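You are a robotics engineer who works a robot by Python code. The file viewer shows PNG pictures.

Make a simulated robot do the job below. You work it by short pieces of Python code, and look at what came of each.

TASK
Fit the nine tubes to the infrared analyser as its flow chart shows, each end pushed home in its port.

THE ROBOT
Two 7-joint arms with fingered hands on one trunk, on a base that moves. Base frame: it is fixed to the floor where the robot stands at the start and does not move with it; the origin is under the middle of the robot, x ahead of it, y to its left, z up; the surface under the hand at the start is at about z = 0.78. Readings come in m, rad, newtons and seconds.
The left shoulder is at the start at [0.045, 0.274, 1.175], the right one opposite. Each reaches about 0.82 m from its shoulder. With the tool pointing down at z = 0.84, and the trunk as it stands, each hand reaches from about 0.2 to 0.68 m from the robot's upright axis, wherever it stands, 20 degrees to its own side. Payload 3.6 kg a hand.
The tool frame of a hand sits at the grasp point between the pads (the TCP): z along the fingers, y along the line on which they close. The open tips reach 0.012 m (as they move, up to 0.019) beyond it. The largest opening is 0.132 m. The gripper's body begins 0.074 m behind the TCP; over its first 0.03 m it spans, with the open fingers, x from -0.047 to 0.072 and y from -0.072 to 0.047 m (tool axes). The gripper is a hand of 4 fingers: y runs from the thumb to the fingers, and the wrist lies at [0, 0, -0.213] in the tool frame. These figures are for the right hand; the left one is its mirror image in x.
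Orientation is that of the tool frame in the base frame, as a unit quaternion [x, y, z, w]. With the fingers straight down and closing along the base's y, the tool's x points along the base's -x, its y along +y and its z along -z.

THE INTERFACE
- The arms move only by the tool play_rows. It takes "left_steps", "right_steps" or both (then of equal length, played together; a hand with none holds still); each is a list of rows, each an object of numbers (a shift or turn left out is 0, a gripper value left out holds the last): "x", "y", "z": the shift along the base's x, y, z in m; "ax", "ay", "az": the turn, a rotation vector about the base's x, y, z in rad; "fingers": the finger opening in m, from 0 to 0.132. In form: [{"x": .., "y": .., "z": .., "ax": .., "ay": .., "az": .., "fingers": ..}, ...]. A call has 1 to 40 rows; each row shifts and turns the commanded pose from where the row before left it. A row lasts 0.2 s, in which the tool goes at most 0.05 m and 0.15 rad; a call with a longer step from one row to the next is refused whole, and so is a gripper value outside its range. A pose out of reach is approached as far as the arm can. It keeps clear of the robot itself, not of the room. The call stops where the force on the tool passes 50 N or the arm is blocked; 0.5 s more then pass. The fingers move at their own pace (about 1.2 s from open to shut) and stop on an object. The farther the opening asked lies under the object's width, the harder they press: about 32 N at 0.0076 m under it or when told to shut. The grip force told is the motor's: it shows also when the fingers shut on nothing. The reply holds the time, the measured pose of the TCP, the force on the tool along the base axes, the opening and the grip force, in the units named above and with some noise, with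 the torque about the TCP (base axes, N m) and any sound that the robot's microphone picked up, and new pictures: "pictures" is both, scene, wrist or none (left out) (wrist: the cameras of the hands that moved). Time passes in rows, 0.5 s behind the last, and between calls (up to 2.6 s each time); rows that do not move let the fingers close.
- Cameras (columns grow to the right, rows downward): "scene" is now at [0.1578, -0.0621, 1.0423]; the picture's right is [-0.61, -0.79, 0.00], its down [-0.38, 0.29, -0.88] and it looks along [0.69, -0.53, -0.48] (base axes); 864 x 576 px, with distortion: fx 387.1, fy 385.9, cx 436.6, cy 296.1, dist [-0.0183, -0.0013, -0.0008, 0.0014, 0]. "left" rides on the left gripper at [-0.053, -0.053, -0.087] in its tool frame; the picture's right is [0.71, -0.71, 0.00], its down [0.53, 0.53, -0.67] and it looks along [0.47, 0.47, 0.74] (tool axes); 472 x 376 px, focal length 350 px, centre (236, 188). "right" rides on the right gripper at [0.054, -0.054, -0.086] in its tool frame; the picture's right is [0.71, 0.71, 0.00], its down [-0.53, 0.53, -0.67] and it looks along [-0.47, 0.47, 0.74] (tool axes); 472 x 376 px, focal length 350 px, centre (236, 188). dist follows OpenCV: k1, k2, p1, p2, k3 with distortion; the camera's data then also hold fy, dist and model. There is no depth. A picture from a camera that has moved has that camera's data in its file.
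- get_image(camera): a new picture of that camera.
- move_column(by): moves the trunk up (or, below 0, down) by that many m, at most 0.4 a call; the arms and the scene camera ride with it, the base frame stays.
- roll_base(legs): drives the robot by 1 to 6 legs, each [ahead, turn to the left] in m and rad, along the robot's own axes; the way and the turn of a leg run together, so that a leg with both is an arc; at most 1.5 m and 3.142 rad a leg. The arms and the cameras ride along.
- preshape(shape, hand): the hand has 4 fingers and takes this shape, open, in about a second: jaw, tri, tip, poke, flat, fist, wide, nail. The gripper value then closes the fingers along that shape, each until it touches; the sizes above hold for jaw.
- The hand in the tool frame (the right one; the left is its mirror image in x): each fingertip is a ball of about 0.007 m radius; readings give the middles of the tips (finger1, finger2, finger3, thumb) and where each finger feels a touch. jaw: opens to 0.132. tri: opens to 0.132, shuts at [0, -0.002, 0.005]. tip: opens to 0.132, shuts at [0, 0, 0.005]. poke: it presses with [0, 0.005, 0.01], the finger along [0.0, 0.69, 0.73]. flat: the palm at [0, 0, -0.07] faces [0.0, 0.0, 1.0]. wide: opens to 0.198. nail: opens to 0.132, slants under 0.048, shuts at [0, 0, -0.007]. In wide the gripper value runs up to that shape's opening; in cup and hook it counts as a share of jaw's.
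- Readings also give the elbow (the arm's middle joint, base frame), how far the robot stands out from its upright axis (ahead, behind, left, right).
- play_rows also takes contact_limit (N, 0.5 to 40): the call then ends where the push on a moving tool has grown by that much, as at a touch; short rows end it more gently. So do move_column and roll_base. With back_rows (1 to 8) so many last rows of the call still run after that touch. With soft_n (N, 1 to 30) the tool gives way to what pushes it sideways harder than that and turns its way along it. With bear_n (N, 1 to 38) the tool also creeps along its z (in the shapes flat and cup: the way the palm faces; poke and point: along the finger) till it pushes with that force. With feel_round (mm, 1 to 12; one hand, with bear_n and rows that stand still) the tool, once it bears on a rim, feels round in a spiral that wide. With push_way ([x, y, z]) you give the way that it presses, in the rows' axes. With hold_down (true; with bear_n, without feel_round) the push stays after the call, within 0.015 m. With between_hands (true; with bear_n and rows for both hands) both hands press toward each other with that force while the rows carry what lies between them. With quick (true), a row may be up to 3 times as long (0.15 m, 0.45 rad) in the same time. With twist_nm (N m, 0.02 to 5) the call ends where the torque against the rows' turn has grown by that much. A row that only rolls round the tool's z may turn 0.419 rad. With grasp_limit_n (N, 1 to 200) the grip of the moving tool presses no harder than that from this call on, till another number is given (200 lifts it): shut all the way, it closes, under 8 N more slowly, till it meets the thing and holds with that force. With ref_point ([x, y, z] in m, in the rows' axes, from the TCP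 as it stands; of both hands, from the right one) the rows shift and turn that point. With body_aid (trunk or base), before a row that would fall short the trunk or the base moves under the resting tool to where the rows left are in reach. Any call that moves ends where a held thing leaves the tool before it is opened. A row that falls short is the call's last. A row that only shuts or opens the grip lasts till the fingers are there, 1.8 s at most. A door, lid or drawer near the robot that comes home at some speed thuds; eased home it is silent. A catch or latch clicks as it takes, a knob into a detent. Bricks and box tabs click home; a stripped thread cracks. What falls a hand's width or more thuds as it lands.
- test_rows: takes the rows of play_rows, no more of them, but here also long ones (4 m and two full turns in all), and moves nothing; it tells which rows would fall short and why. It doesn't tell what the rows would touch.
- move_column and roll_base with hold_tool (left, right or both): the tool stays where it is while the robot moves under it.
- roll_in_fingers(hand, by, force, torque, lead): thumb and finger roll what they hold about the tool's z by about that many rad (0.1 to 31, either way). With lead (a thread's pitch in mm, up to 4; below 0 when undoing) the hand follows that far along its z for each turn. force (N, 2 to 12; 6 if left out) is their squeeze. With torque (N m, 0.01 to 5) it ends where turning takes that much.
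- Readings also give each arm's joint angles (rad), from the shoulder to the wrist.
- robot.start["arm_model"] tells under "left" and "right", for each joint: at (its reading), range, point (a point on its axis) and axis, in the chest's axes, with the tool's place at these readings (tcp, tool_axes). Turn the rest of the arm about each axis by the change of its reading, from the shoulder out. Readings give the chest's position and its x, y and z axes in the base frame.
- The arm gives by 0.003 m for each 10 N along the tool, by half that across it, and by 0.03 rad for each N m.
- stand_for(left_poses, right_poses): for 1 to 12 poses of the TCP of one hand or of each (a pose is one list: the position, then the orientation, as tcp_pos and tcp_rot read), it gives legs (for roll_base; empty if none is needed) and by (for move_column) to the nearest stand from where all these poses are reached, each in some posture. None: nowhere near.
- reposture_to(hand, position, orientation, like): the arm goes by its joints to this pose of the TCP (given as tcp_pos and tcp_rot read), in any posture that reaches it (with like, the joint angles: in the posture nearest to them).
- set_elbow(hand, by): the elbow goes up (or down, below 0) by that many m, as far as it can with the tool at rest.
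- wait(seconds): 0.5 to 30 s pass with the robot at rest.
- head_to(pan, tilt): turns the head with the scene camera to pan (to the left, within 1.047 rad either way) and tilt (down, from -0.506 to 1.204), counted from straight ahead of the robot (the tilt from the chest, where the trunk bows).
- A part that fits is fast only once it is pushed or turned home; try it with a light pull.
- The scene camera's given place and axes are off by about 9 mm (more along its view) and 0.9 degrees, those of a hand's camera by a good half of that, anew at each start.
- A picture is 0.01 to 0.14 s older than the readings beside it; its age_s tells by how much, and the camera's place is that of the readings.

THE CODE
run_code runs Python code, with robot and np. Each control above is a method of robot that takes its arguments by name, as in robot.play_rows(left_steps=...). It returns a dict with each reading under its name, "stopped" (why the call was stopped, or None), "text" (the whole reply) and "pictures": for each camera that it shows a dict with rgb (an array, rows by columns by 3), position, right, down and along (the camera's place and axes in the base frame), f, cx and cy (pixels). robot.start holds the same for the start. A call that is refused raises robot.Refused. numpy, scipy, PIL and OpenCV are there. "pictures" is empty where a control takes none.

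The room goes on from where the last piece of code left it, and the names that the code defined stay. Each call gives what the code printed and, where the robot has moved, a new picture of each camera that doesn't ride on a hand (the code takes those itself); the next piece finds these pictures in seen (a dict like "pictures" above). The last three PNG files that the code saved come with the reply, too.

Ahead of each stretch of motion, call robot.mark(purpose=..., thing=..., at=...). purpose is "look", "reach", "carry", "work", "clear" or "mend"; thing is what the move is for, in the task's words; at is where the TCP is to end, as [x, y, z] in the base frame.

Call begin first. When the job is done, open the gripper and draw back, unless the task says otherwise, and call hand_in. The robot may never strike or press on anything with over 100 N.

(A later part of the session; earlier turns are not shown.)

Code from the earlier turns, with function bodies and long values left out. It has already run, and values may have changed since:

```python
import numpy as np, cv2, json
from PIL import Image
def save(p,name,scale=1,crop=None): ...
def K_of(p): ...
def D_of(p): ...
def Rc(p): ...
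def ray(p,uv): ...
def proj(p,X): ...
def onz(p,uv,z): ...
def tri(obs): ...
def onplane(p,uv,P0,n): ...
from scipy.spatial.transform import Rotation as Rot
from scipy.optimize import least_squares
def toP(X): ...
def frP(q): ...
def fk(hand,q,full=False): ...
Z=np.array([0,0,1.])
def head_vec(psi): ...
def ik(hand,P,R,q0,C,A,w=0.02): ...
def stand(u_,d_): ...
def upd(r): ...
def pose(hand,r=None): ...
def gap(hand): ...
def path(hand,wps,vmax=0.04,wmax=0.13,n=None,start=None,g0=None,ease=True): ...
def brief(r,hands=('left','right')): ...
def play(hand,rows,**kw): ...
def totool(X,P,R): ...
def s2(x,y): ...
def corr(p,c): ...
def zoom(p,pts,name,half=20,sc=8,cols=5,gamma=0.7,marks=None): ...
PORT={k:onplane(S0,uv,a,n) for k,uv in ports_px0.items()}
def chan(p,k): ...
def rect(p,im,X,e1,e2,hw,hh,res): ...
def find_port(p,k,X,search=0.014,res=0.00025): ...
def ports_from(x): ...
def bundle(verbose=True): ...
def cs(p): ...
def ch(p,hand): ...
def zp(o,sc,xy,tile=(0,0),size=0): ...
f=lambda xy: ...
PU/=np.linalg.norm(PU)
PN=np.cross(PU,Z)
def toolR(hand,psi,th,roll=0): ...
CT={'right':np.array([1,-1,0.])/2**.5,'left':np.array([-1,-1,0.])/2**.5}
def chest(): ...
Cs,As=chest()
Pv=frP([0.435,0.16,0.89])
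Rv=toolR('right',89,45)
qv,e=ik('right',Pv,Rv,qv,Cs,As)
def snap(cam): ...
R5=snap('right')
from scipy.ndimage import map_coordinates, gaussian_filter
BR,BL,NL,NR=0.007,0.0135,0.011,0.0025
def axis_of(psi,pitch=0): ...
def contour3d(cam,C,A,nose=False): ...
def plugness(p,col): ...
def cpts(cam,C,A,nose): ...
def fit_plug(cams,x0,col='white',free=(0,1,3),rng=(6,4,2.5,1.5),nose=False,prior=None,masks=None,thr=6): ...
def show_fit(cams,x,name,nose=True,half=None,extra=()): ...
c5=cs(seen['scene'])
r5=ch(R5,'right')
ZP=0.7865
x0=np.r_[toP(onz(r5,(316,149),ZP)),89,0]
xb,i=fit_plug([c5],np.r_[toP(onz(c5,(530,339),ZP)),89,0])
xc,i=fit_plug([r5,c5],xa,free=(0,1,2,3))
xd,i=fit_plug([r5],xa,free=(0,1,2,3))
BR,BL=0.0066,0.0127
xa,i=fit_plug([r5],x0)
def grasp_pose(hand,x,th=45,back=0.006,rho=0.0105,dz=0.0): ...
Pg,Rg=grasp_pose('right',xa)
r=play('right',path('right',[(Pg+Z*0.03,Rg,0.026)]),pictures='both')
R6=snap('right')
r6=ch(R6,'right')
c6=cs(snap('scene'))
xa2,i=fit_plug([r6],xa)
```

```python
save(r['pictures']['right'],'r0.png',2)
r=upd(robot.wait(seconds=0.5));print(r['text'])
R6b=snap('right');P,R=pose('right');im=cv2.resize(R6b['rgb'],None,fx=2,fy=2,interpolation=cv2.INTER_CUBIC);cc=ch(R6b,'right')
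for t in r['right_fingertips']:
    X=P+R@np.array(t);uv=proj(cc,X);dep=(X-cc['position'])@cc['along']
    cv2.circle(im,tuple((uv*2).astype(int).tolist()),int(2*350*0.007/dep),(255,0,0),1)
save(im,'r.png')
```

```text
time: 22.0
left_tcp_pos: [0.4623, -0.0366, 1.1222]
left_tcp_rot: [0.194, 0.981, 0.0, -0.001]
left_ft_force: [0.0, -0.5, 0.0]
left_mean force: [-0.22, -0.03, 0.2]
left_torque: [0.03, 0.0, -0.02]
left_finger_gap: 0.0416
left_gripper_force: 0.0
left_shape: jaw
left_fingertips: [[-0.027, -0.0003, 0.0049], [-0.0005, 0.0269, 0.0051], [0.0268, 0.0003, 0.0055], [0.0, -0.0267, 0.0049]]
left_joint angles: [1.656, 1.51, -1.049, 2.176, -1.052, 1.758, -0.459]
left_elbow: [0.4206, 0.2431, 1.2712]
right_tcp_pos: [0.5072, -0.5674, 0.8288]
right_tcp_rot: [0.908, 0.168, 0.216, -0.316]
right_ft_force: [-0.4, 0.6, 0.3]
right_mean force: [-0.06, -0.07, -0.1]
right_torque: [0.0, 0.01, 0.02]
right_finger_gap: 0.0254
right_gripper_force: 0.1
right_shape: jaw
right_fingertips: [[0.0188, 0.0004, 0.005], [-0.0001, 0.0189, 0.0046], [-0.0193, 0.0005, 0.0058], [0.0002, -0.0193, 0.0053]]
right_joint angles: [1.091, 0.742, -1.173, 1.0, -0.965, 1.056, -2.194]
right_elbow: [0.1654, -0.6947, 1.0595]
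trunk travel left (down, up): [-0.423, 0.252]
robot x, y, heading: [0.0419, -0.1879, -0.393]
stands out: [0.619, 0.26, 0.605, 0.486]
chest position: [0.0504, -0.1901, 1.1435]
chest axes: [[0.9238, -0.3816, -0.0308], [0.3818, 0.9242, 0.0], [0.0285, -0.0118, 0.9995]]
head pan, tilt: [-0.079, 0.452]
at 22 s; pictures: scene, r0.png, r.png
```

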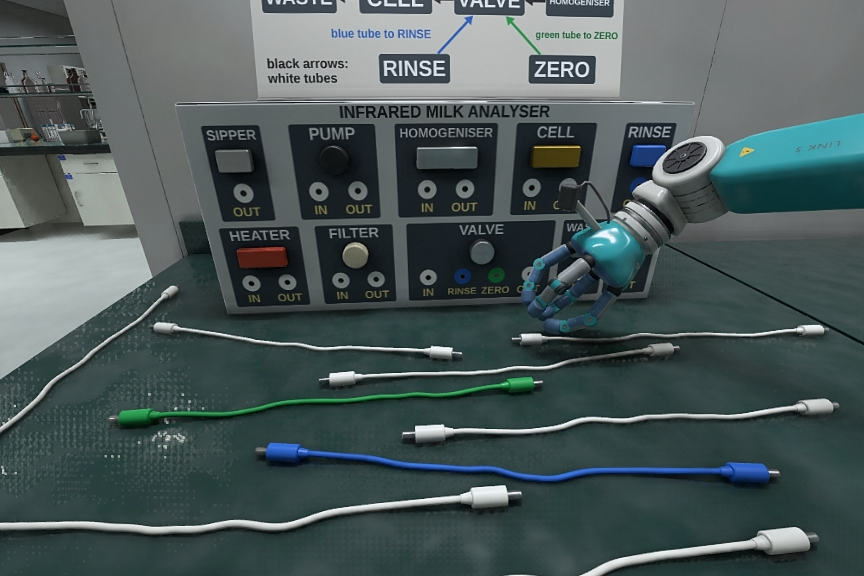

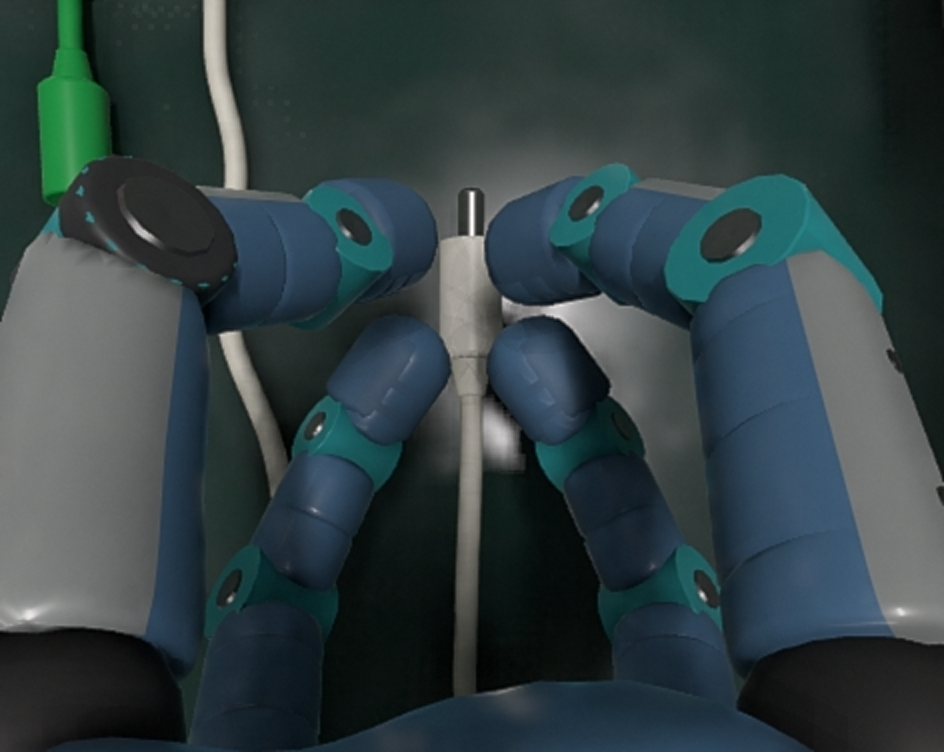

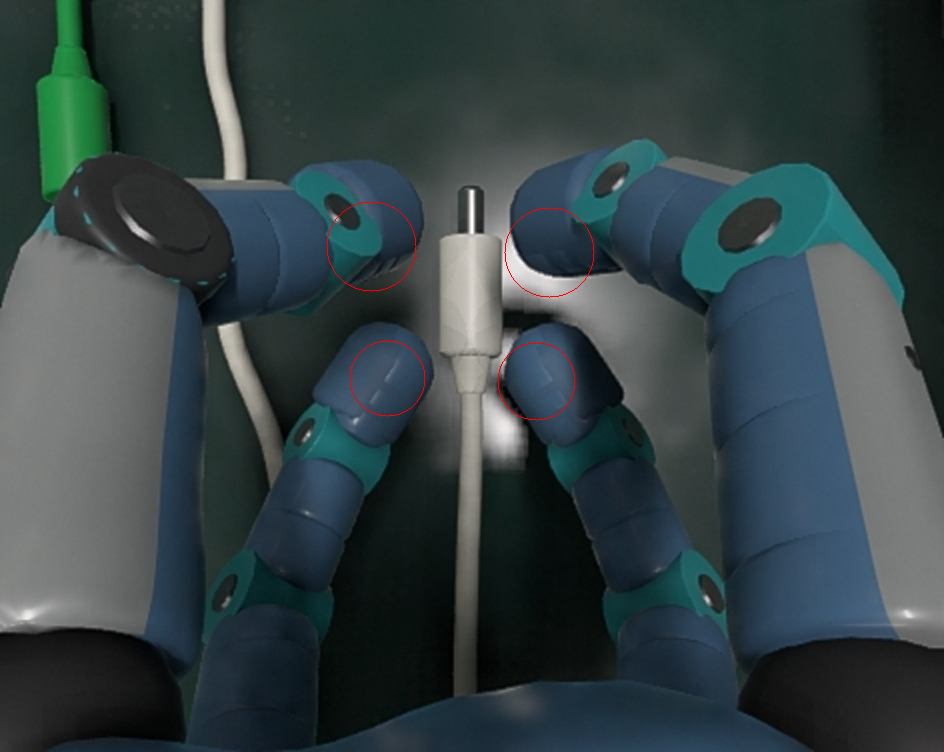

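```python
r6=ch(R6b,'right');xa2,i=fit_plug([r6],xa);print(xa2,i)
Pg,Rg=grasp_pose('right',xa2,back=0.009)
P,R=pose('right');print(toP(Pg),toP(P))
rows=path('right',[(Pg+Z*0.012,Rg,None)],ease=False,n=2)+[dict(z=-0.004)]*2+[dict(z=-0.002)]*4
r=play('right',rows,contact_limit=3,pictures='both');print(r['text'])
R7=r['pictures']['right'];c7=cs(r['pictures']['scene']);save(R7,'r.png',2)
zoom(c7,[proj(c7,Pg+Z*0.02)],'b.png',half=50,sc=10,cols=1)
```

```text
[ 0.4134  0.1095  0.7865 88.6741  0.    ] {'n': [32], 'med': 0.63}
[0.4312 0.1099 0.7975] [0.4273 0.1111 0.8288]
t 24.2 stopped: stopped in row 7 (right hand): the force on the tool changed by as much as was asked; the commanded pose now lies on the row's line, as far along as the tool got
right P [0.4328 0.1095 0.7992] F [0.6, -0.2, 2.7] T [-0.03, 0.03, 0.02] gap 0.0258 grip 0.1 q [1.059, 0.684, -1.162, 0.892, -0.963, 1.07, -2.288]
  > right_touch: [-, [-0.004, 0.024, 0.0086], [-0.0242, 0.0032, 0.0089], -]
  > right joints allow a turn about the tool's z of: [5.934, -0.698]
  > stopped in row 7 (right hand): the force on the tool changed by as much as was asked; the commanded pose now lies on the row's line, as far along as the tool got
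time: 24.2
left_tcp_pos: [0.4621, -0.0364, 1.1222]
left_tcp_rot: [0.194, 0.981, 0.0, -0.001]
left_ft_force: [-0.2, 0.6, 0.6]
left_torque: [0.01, 0.0, 0.01]
left_finger_gap: 0.0416
left_gripper_force: 0.1
left_shape: jaw
left_fingertips: [[-0.027, -0.0003, 0.0049], [-0.0005, 0.0269, 0.0051], [0.0268, 0.0003, 0.0055], [0.0, -0.0267, 0.0049]]
left_joint angles: [1.656, 1.51, -1.049, 2.176, -1.052, 1.758, -0.459]
left_elbow: [0.4206, 0.2431, 1.2712]
right_tcp_pos: [0.5066, -0.5731, 0.7992]
right_tcp_rot: [0.908, 0.173, 0.217, -0.314]
right_ft_force: [0.6, -0.2, 2.7]
right_torque: [-0.03, 0.03, 0.02]
right_finger_gap: 0.0258
right_gripper_force: 0.1
right_shape: jaw
right_fingertips: [[0.0188, 0.0004, 0.005], [-0.0001, 0.0189, 0.0046], [-0.0193, 0.0005, 0.0058], [0.0002, -0.0193, 0.0053]]
right_touch: [-, [-0.004, 0.024, 0.0086], [-0.0242, 0.0032, 0.0089], -]
right_joint angles: [1.059, 0.684, -1.162, 0.892, -0.963, 1.07, -2.288]
right_elbow: [0.1699, -0.6818, 1.0429]
right joints allow a turn about the tool's z of: [5.934, -0.698]
trunk travel left (down, up): [-0.421, 0.254]
robot x, y, heading: [0.0419, -0.1879, -0.395]
stands out: [0.62, 0.257, 0.605, 0.472]
chest position: [0.0502, -0.1899, 1.1435]
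chest axes: [[0.9238, -0.3817, -0.0305], [0.3819, 0.9242, -0.0001], [0.0283, -0.0115, 0.9995]]
head pan, tilt: [-0.079, 0.452]
stopped in row 7 (right hand): the force on the tool changed by as much as was asked; the commanded pose now lies on the row's line, as far along as the tool got
at 24 s; pictures: scene, r.png, b.png
```

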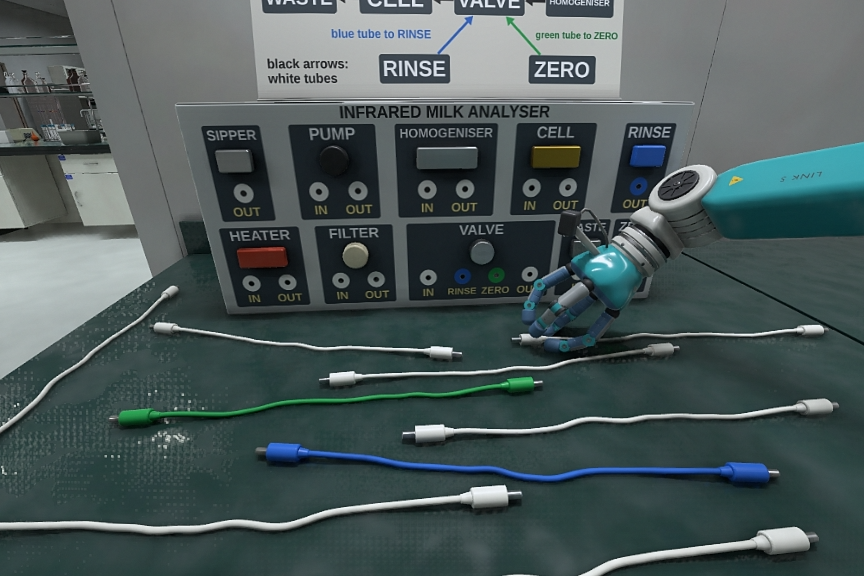

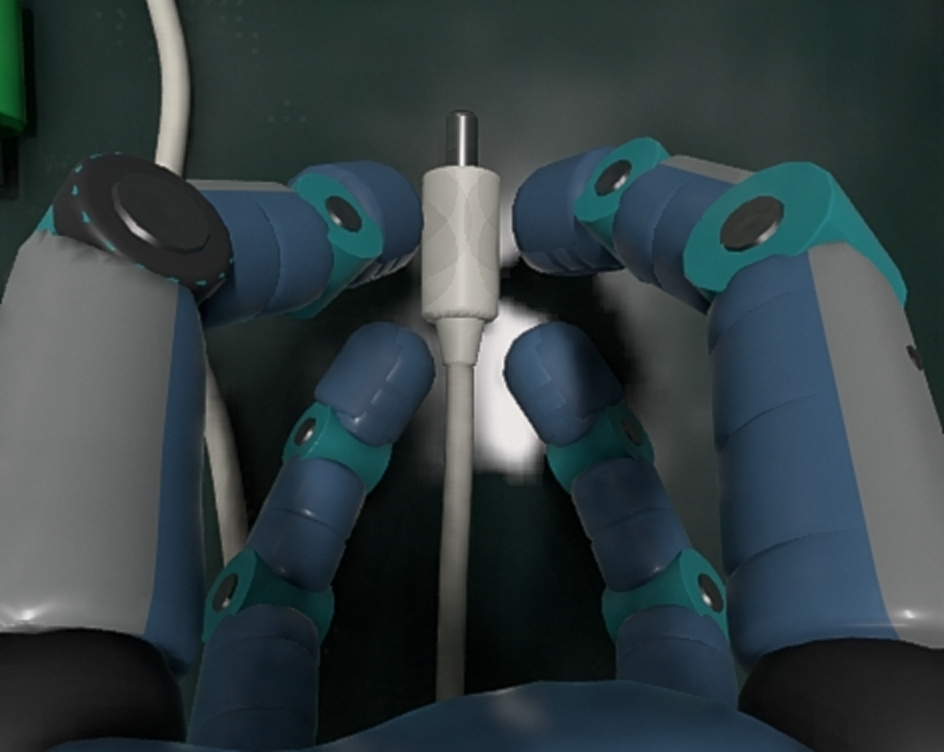

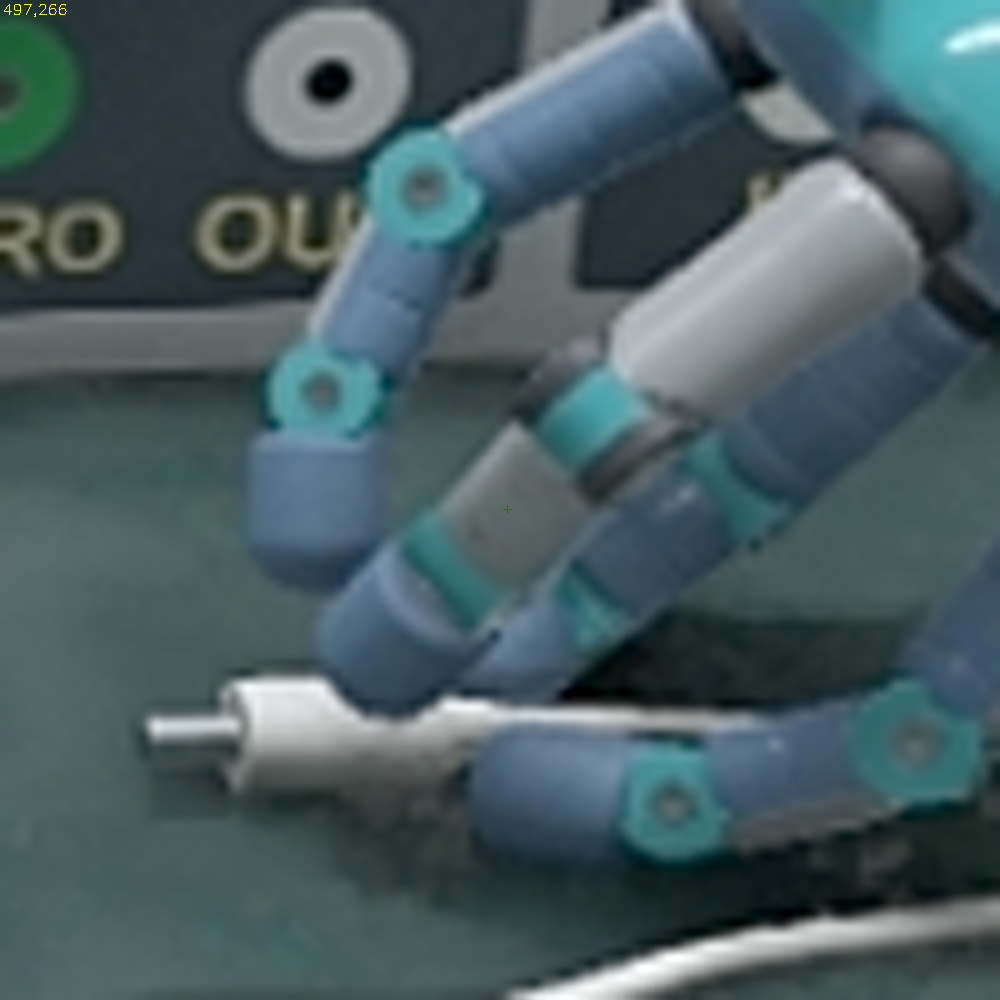

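```python
A=head_vec(88.7);l=np.cross(Z,A);dv=A*0.002+l*0.0013
def row(v=(0,0,0),w=(0,0,0),**k): return dict(x=float(v[0]),y=float(v[1]),z=float(v[2]),ax=float(w[0]),ay=float(w[1]),az=float(w[2]),**k)
r=play('right',[row(dv),row(-Z*0.0012,fingers=0.0),row(),row(),row()],grasp_limit_n=15,pictures='both');print(r['right_fingertips'])
R8=r['pictures']['right'];c8=cs(r['pictures']['scene']);save(R8,'r.png',2)
zoom(c8,[proj(c8,Pg+Z*0.02)],'b.png',half=50,sc=10,cols=1)
```

```text
t 25.8 stopped: None
right P [0.4308 0.1126 0.8008] F [0.0, -0.6, 2.2] T [-0.01, 0.05, 0.0] gap 0.0032 grip 5.1 q [1.056, 0.688, -1.164, 0.908, -0.967, 1.061, -2.281]
  > right_touch: [-, [-0.0029, 0.0083, 0.0082], [-0.0089, 0.0033, 0.0085], -]
  > right joints allow a turn about the tool's z of: [5.934, -0.698]
[[0.0057, 0.0009, 0.0065], [0.0004, 0.0104, 0.0038], [-0.0119, 0.0002, 0.004], [0.0002, -0.0067, 0.0051]]
at 26 s; pictures: scene, r.png, b.png
```

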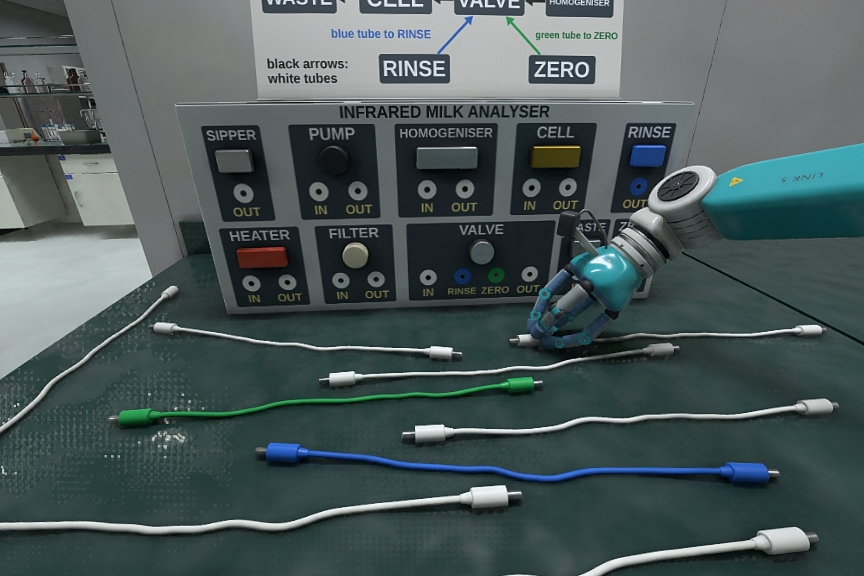

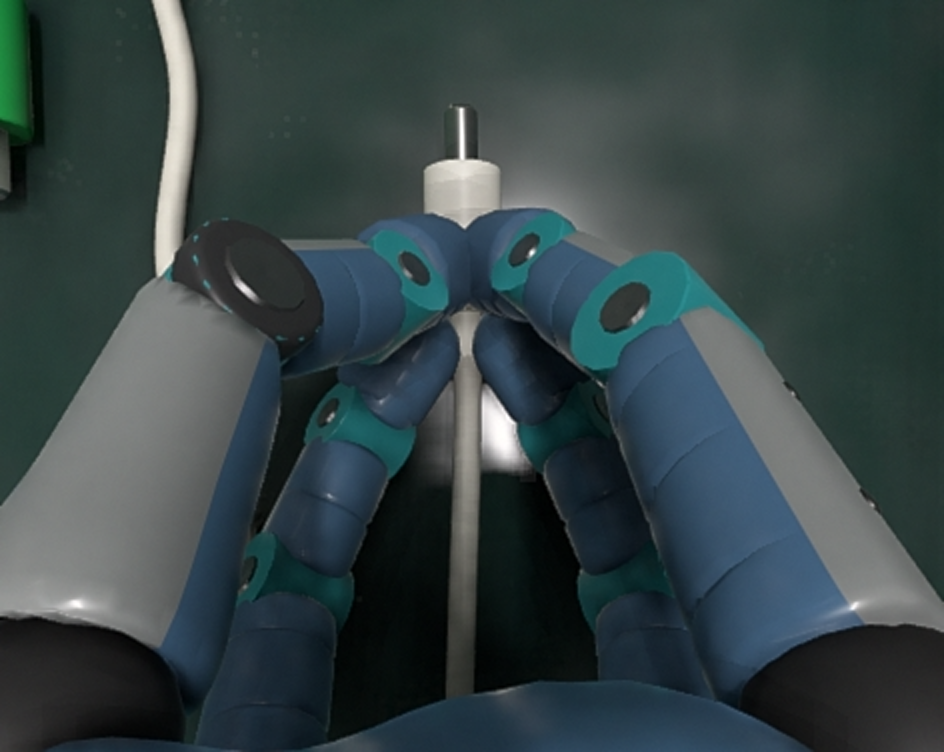

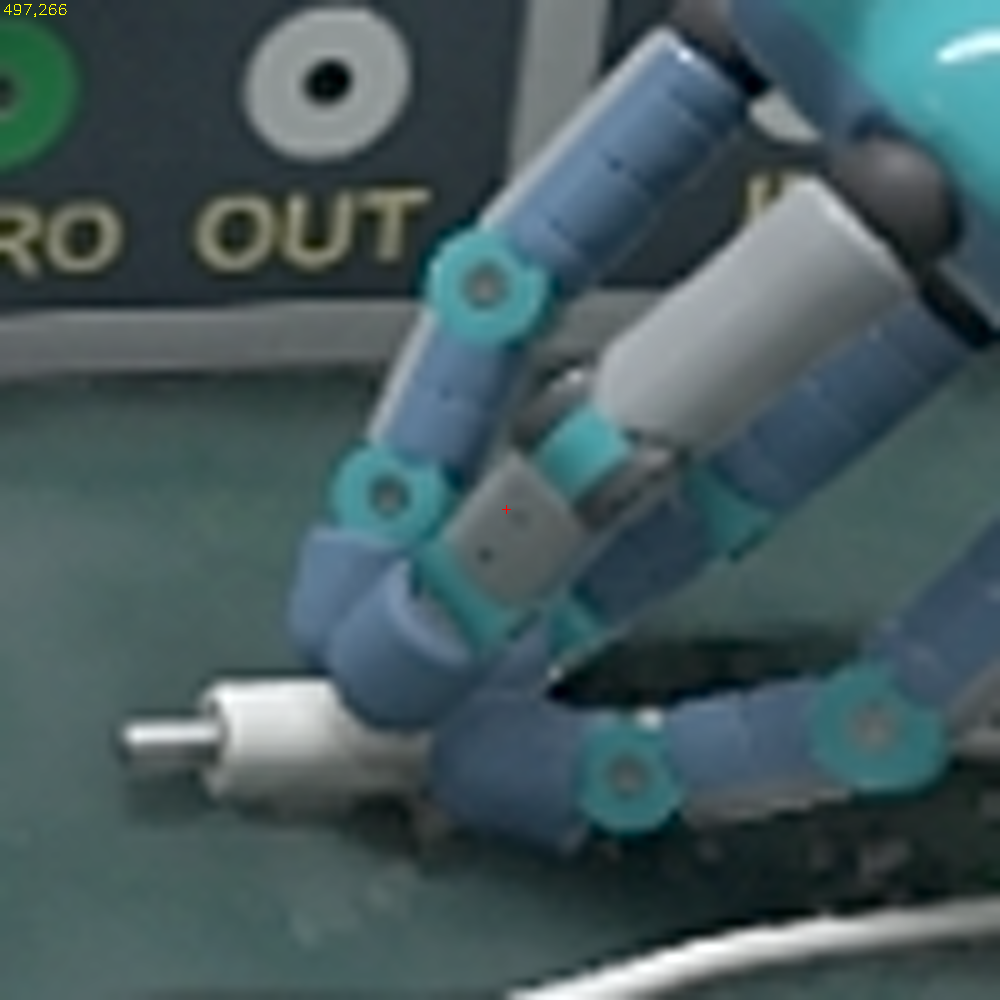

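```python
robot.mark(purpose="mend",thing="white tube for CELL to WASTE",at=Pg.tolist())
r=play('right',[row(fingers=0.021),row(),row()]);print(r['right_fingertips'])
r=play('right',[row()]*4,bear_n=4,push_way=[0,0,-1],pictures='both');print(r['right_fingertips'],r.get('right_mean force'))
R8=r['pictures']['right'];c8=cs(r['pictures']['scene']);save(R8,'r.png',2)
zoom(c8,[proj(c8,Pg+Z*0.02)],'b.png',half=50,sc=10,cols=1)
```

```text
t 27.4 stopped: None
right P [0.4286 0.1109 0.8003] F [-0.6, 1.0, 3.0] T [-0.02, 0.04, 0.01] gap 0.0211 grip 0.0 q [1.056, 0.688, -1.164, 0.908, -0.967, 1.059, -2.281]
  > right_touch: [-, [-0.0034, 0.0223, 0.0091], [-0.0225, 0.0043, 0.0092], -]
  > right joints allow a turn about the tool's z of: [5.934, -0.698]
[[0.0168, -0.0001, 0.0052], [0.0002, 0.0175, 0.0049], [-0.0171, -0.0004, 0.0053], [-0.0001, -0.0164, 0.0042]]
t 28.4 stopped: None
right P [0.429  0.1107 0.8006] F [-0.5, -0.8, 3.9] T [-0.06, -0.01, -0.05] gap 0.0205 grip 0.0 q [1.056, 0.688, -1.164, 0.908, -0.967, 1.059, -2.281]
  > right_touch: [-, [-0.0032, 0.0214, 0.0103], [-0.0217, 0.004, 0.0092], -]
  > right joints allow a turn about the tool's z of: [5.934, -0.698]
[[0.0168, -0.0001, 0.0052], [0.0002, 0.0175, 0.0049], [-0.0171, -0.0004, 0.0053], [-0.0001, -0.0164, 0.0042]] [0.25, 0.26, 3.5]
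at 28 s; pictures: scene, r.png, b.png
```

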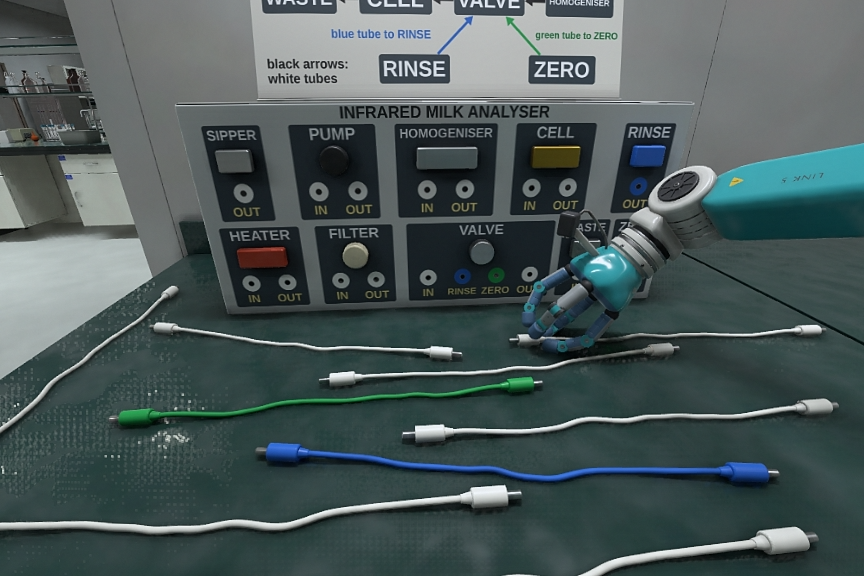

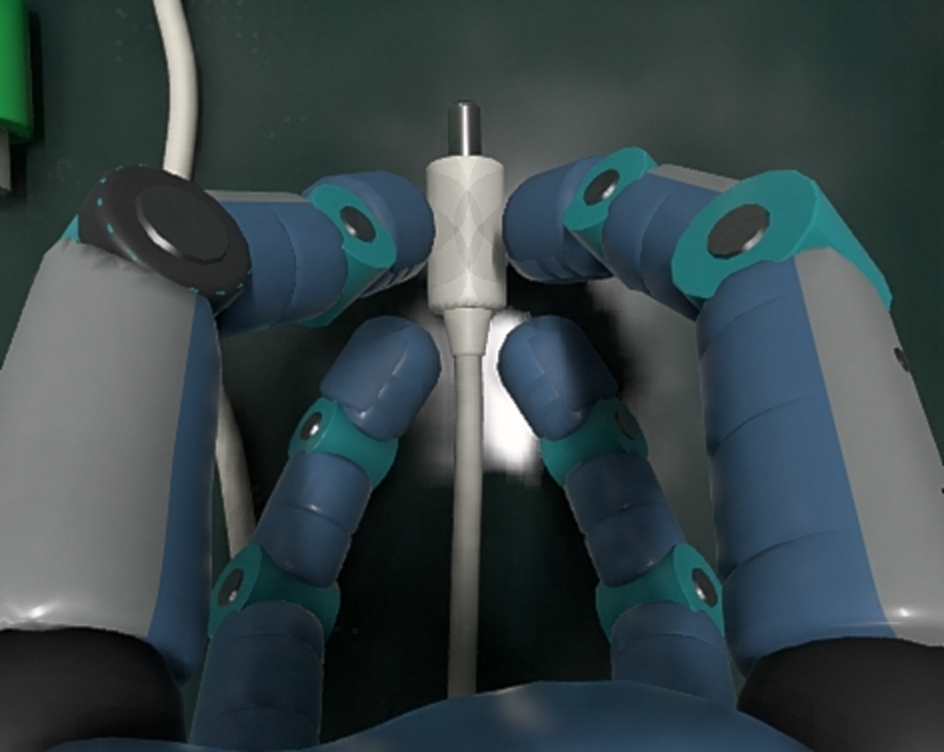

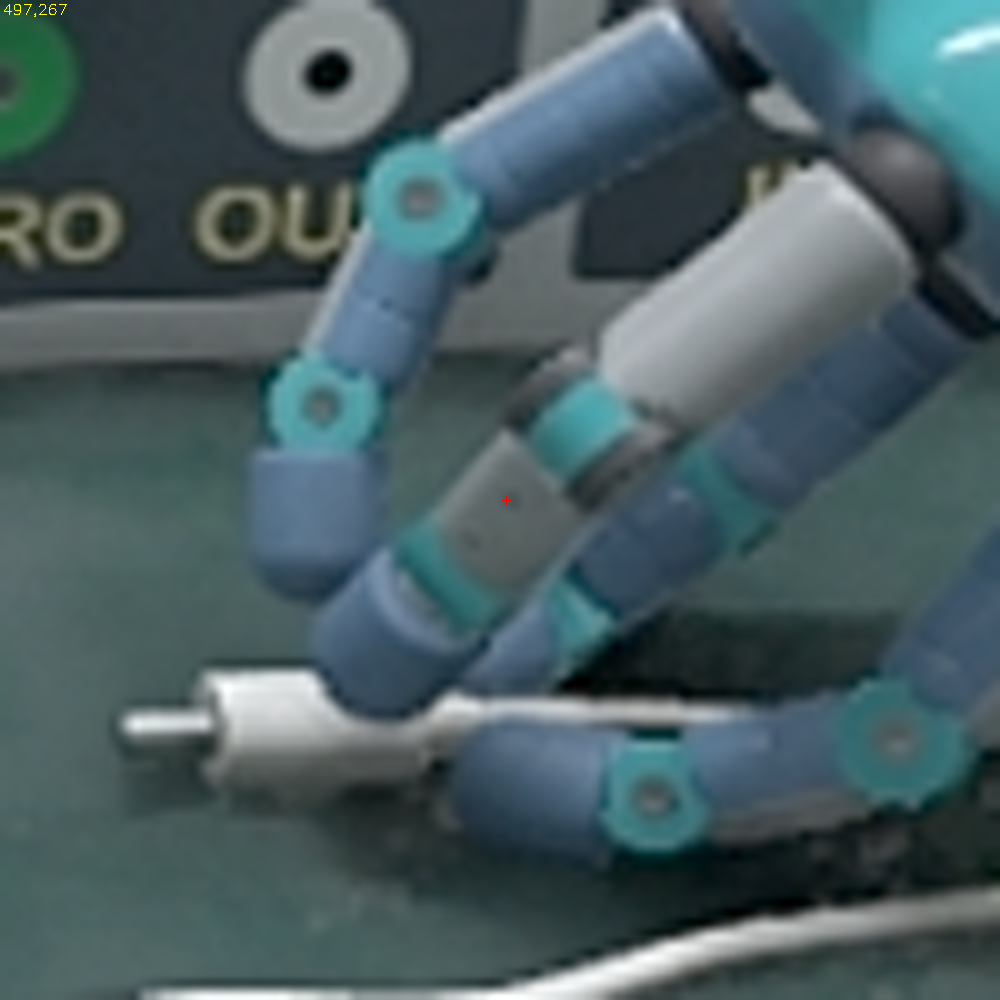

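```python
r=play('right',[row(fingers=0.0),row(),row(),row()],bear_n=5,push_way=[0,0,-1],grasp_limit_n=30,pictures='both');print(r['right_fingertips'],r.get('right_mean force'))
R8=r['pictures']['right'];c8=cs(r['pictures']['scene']);save(R8,'r.png',2)
zoom(c8,[proj(c8,Pg+Z*0.02)],'b.png',half=50,sc=10,cols=1)
```

```text
t 30.4 stopped: None
right P [0.4289 0.1103 0.7981] F [0.1, -1.4, 6.0] T [0.04, 0.01, -0.01] gap 0.0018 grip 5.3 q [1.052, 0.682, -1.159, 0.895, -0.962, 1.063, -2.292]
  > right_touch: [[0.0027, -0.0013, 0.0076], [-0.003, 0.0065, 0.0076], [-0.009, 0.0025, 0.0072], [-0.0008, -0.0032, 0.008]]
  > right joints allow a turn about the tool's z of: [5.934, -0.698]
[[0.0061, -0.0001, 0.0044], [0.0003, 0.0097, 0.0055], [-0.012, -0.0002, 0.0051], [-0.0001, -0.0057, 0.0059]] [-0.56, -0.83, 5.54]
at 30 s; pictures: scene, r.png, b.png
```

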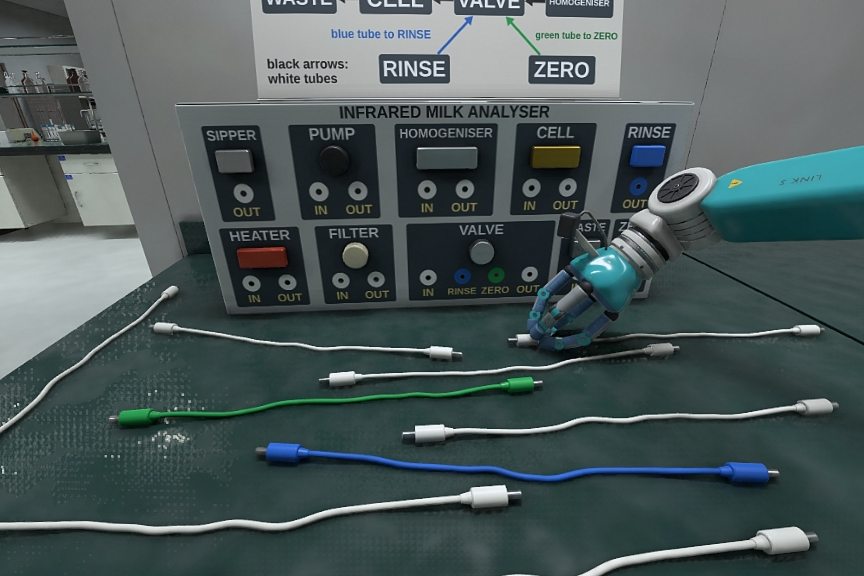

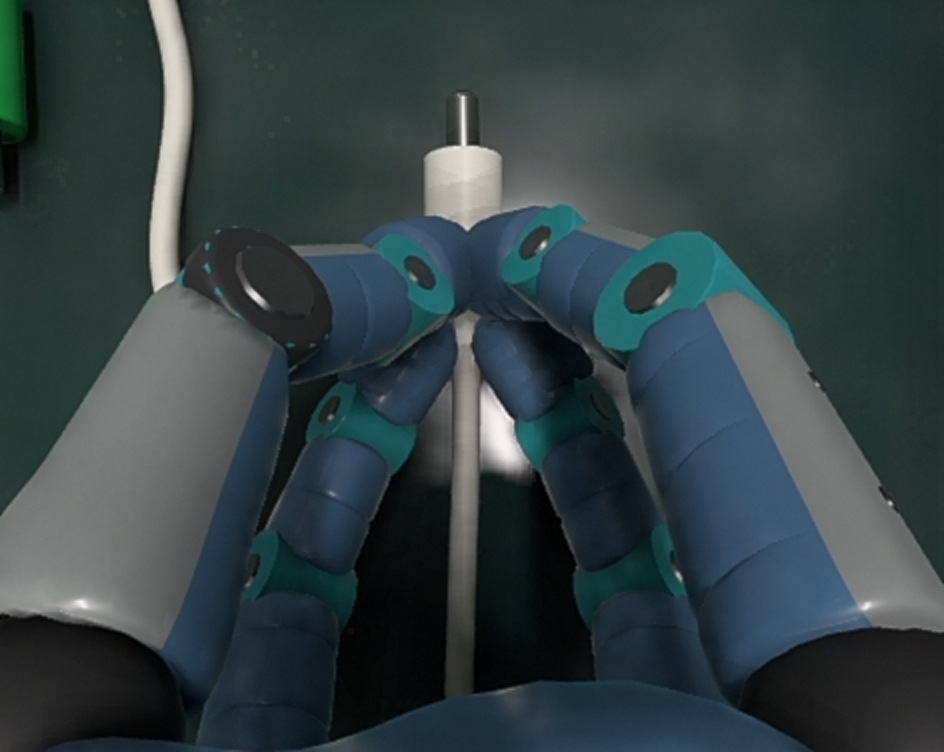

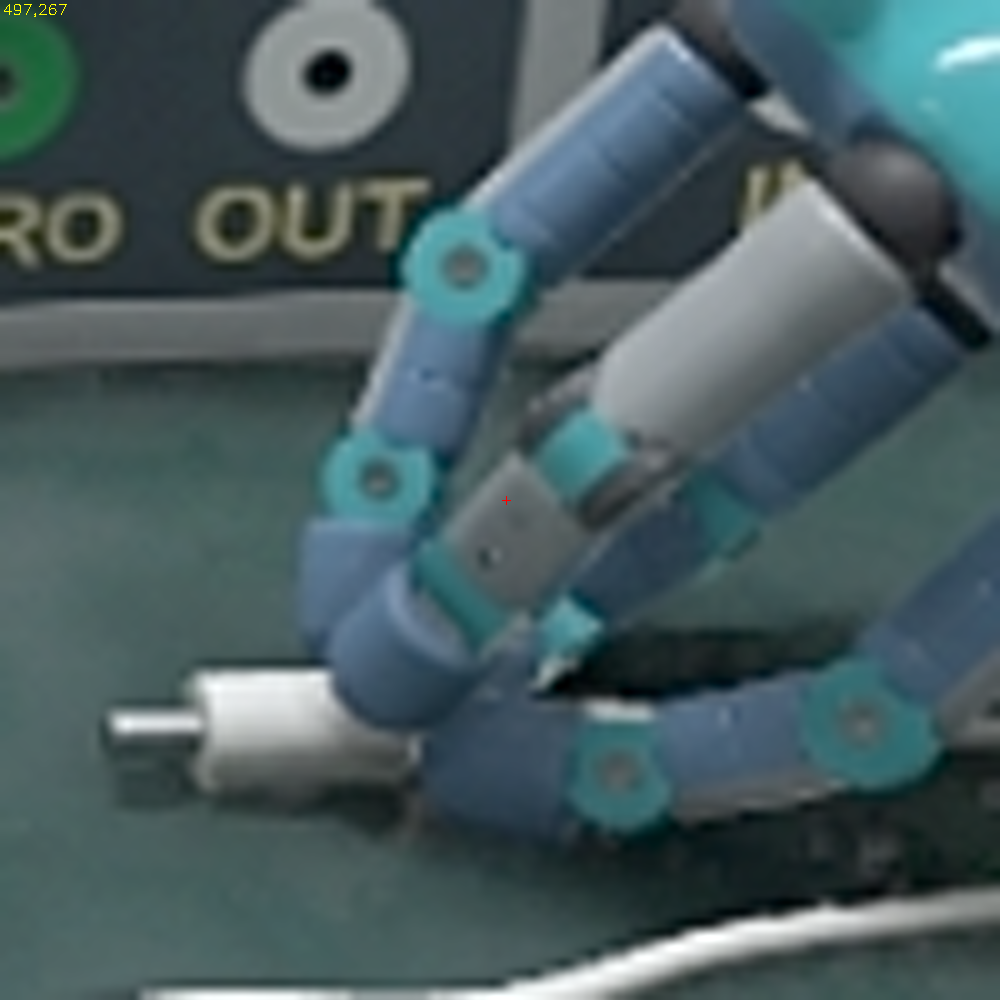

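```python
robot.mark(purpose="carry",thing="white tube to WASTE IN",at=(PORT['WASTE_IN']+PN*0.03+Z*0.012).tolist())
r=play('right',[row(Z*0.005),row(Z*0.012),row(Z*0.018),row(Z*0.012),row(Z*0.004)],pictures='both');print(r['right_fingertips'])
R9=r['pictures']['right'];c9=cs(r['pictures']['scene']);save(R9,'r.png',2)
zoom(c9,[proj(c9,pose('right')[0])],'b.png',half=60,sc=9,cols=1)
```

```text
t 31.8 stopped: None
right P [0.4296 0.1114 0.8475] F [0.6, 0.3, 0.3] T [0.02, 0.01, -0.01] gap 0.0014 grip 13.6 q [1.103, 0.775, -1.155, 1.049, -0.974, 1.068, -2.168]
  > right_touch: [-, [-0.0027, 0.008, 0.0099], [-0.0094, 0.0027, 0.0103], -]
  > right joints allow a turn about the tool's z of: [5.934, -0.873]
[[0.0034, -0.0002, 0.0039], [0.0002, 0.0094, 0.0041], [-0.0108, -0.0003, 0.0053], [0.0011, -0.0036, 0.0048]]
at 32 s; pictures: scene, r.png, b.png
```

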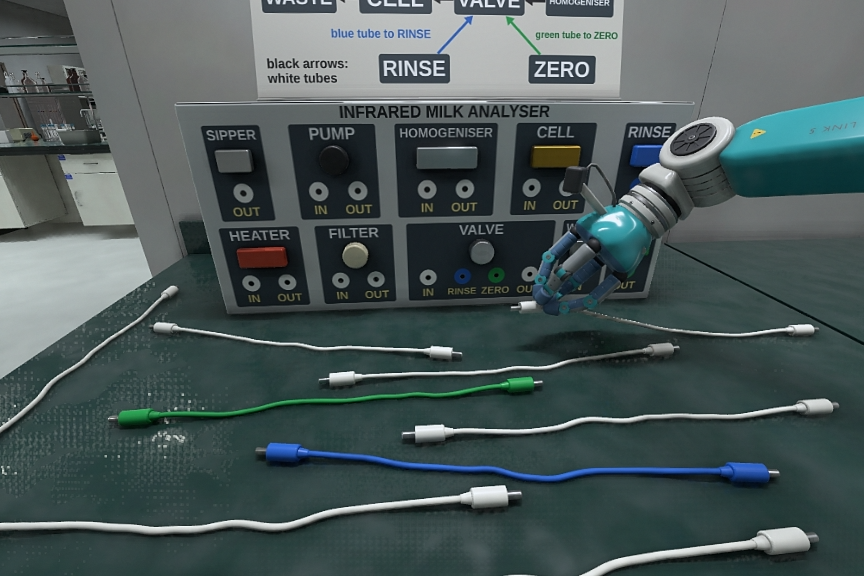

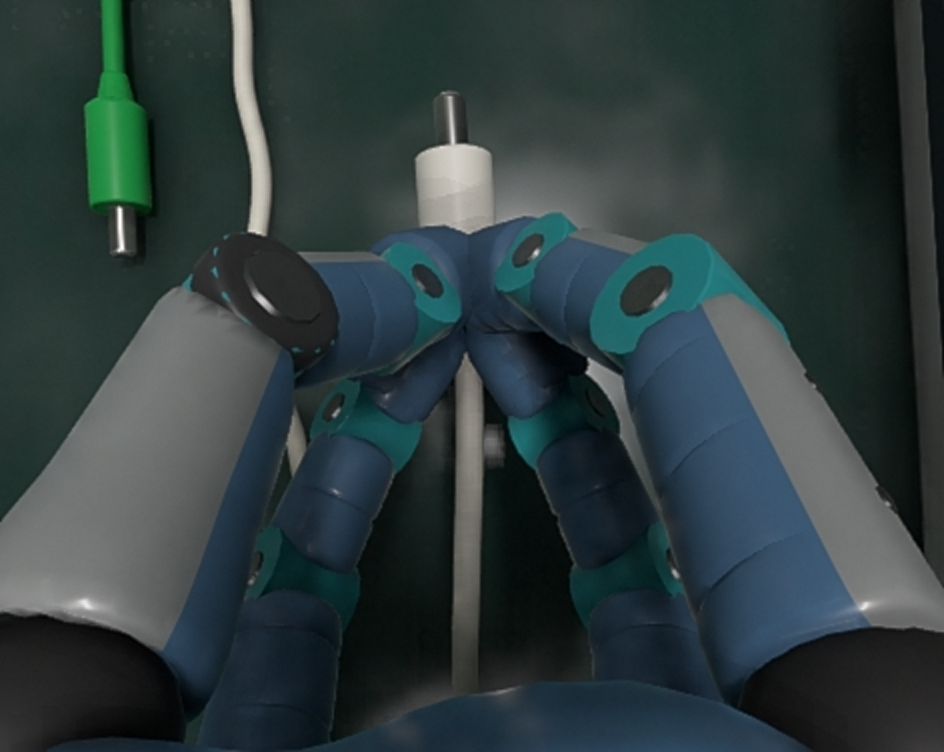

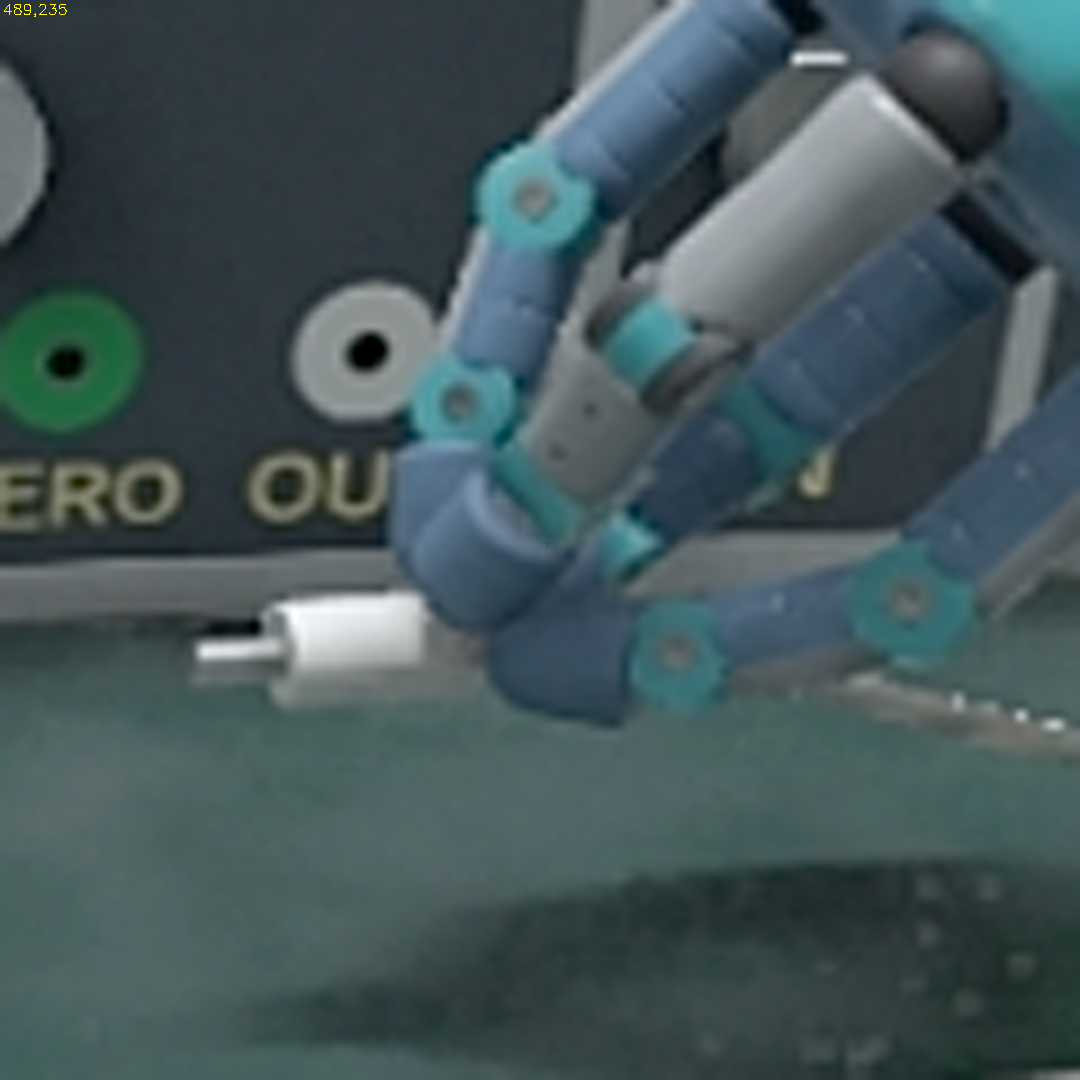

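```python
BR,BL,NL,NR=0.0067,0.0130,0.0105,0.0028
def finger_mask(p,grow=2):
    im=cv2.GaussianBlur(p['rgb'].astype(np.float32),(0,0),0.8);R_,G_,B_=im[...,0],im[...,1],im[...,2]
    m=((B_-R_)>0.30*B_)&((B_-G_)>0.10*B_)&((B_-R_)<0.66*B_)
    m=cv2.morphologyEx(m.astype(np.uint8),cv2.MORPH_OPEN,np.ones((3,3),np.uint8))
    return cv2.dilate(m,np.ones((2*grow+1,)*2,np.uint8))>0
def hand_cam_tool(hand,cam):
    pass
r9=ch(R9,'right');P,R=pose('right')
x0=np.r_[toP(P+R@(np.array([0,0,0.005])-CT['right']*0.007)+head_vec(89)*0.021-Z*0.002),91,0];print(x0)
x9,i=fit_plug([r9,c9],x0,free=(0,1,2,3,4),nose=True,masks=[finger_mask(R9,3),finger_mask(c9,1)],rng=(8,6,4,2.5,1.5));print(x9,i)
show_fit([r9,c9],x9,'a.png')
print(totool(frP(x9[:3]),P,R), axis_of(x9[3],x9[4])@R)
```

```text
[ 0.41   0.111  0.837 91.     0.   ]
[ 0.4086  0.1125  0.8335 92.2338  5.6611] {'n': [19, 29], 'med': 0.29}
[ 0.0022 -0.0048  0.0247] [ 0.4993 -0.5922  0.6325]
at 32 s; pictures: a.png
```

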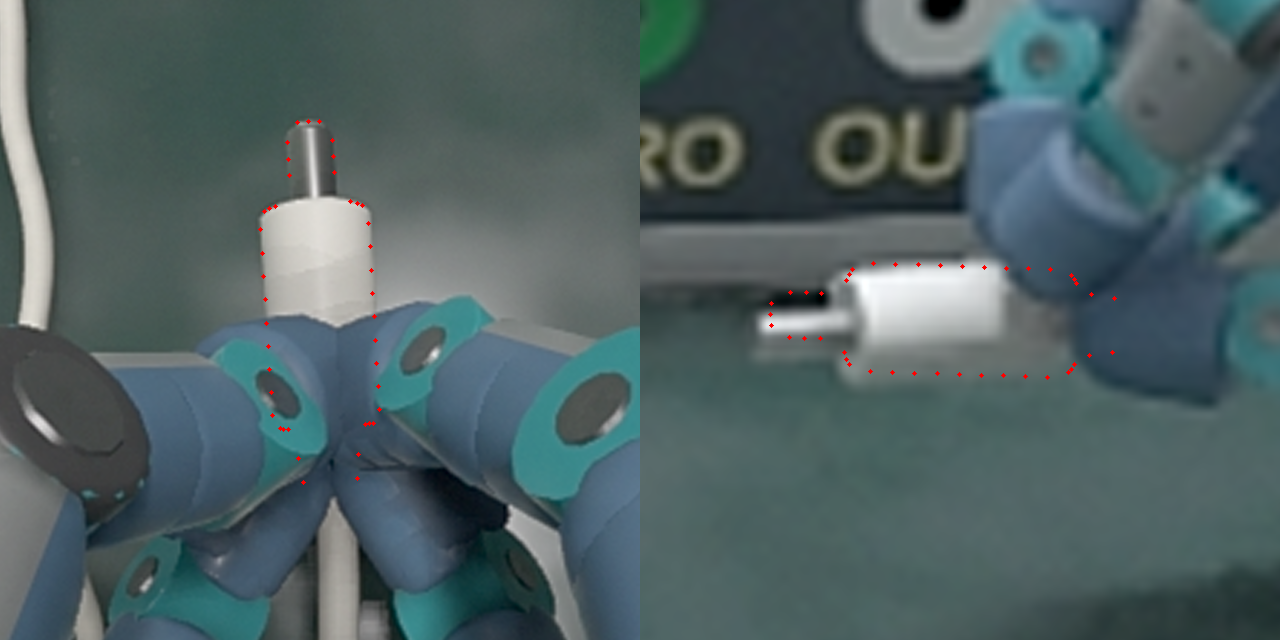

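```python
def aim(hand,nose_t,axis_t,port,off,th=45,lat_only=True):
    """TCP pose that puts the nose tip 'off' before the port, plug square to the panel in yaw"""
    R=toolR(hand,0,th);A=R@axis_t;yaw=np.degrees(np.arctan2(A@-PU,A@-PN))
    R=toolR(hand,-yaw,th);return PORT[port]+PN*off-R@nose_t,R
ax_t=axis_of(92.2,-1)@R;nose_t=totool(frP([0.4086,0.1125,0.8345])+axis_of(92.2,-1)*(BL+NL),P,R)
Pi,Ri=aim('right',nose_t,ax_t,'WASTE_IN',0.016);print(toP(Pi))
rows=path('right',[(frP([0.49,0.095,0.855]),toolR('right',35,45),None),(Pi,Ri,None)])
print(len(rows),robot.test_rows(right_steps=rows)['text'][:200])
r=play('right',rows,pictures='both');print(r['right_fingertips'])
R10=snap('right');c10=cs(snap('scene'));save(R10,'r.png',2)
zoom(c10,[proj(c10,PORT['WASTE_IN'])],'b.png',half=50,sc=8,cols=1)
```

```text
[0.5155 0.0605 0.8428]
15 every row is in reach
right fingertips at the last pose, as now bent (base frame): [[0.525, -0.673, 0.842], [0.518, -0.674, 0.834], [0.523, -0.661, 0.833], [0.528, -0.668, 0.841]]
t 35.3 stopped: None
right P [0.5167 0.0597 0.8421] F [-0.2, 0.7, 0.3] T [0.03, -0.02, 0.05] gap 0.0017 grip 21.3 q [1.058, 0.895, -1.258, 1.609, -2.62, 0.99, 0.534]
  > right_touch: [-, [-0.0036, 0.0071, 0.0101], [-0.008, 0.0035, 0.0102], -]
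  > right joints allow a turn about the tool's z of: [2.967, -4.712]
[[0.0029, 0.0005, 0.0037], [0.0003, 0.0079, 0.0051], [-0.0099, 0.0003, 0.0046], [0.0009, -0.0029, 0.0041]]
at 37 s; pictures: scene, r.png, b.png
```

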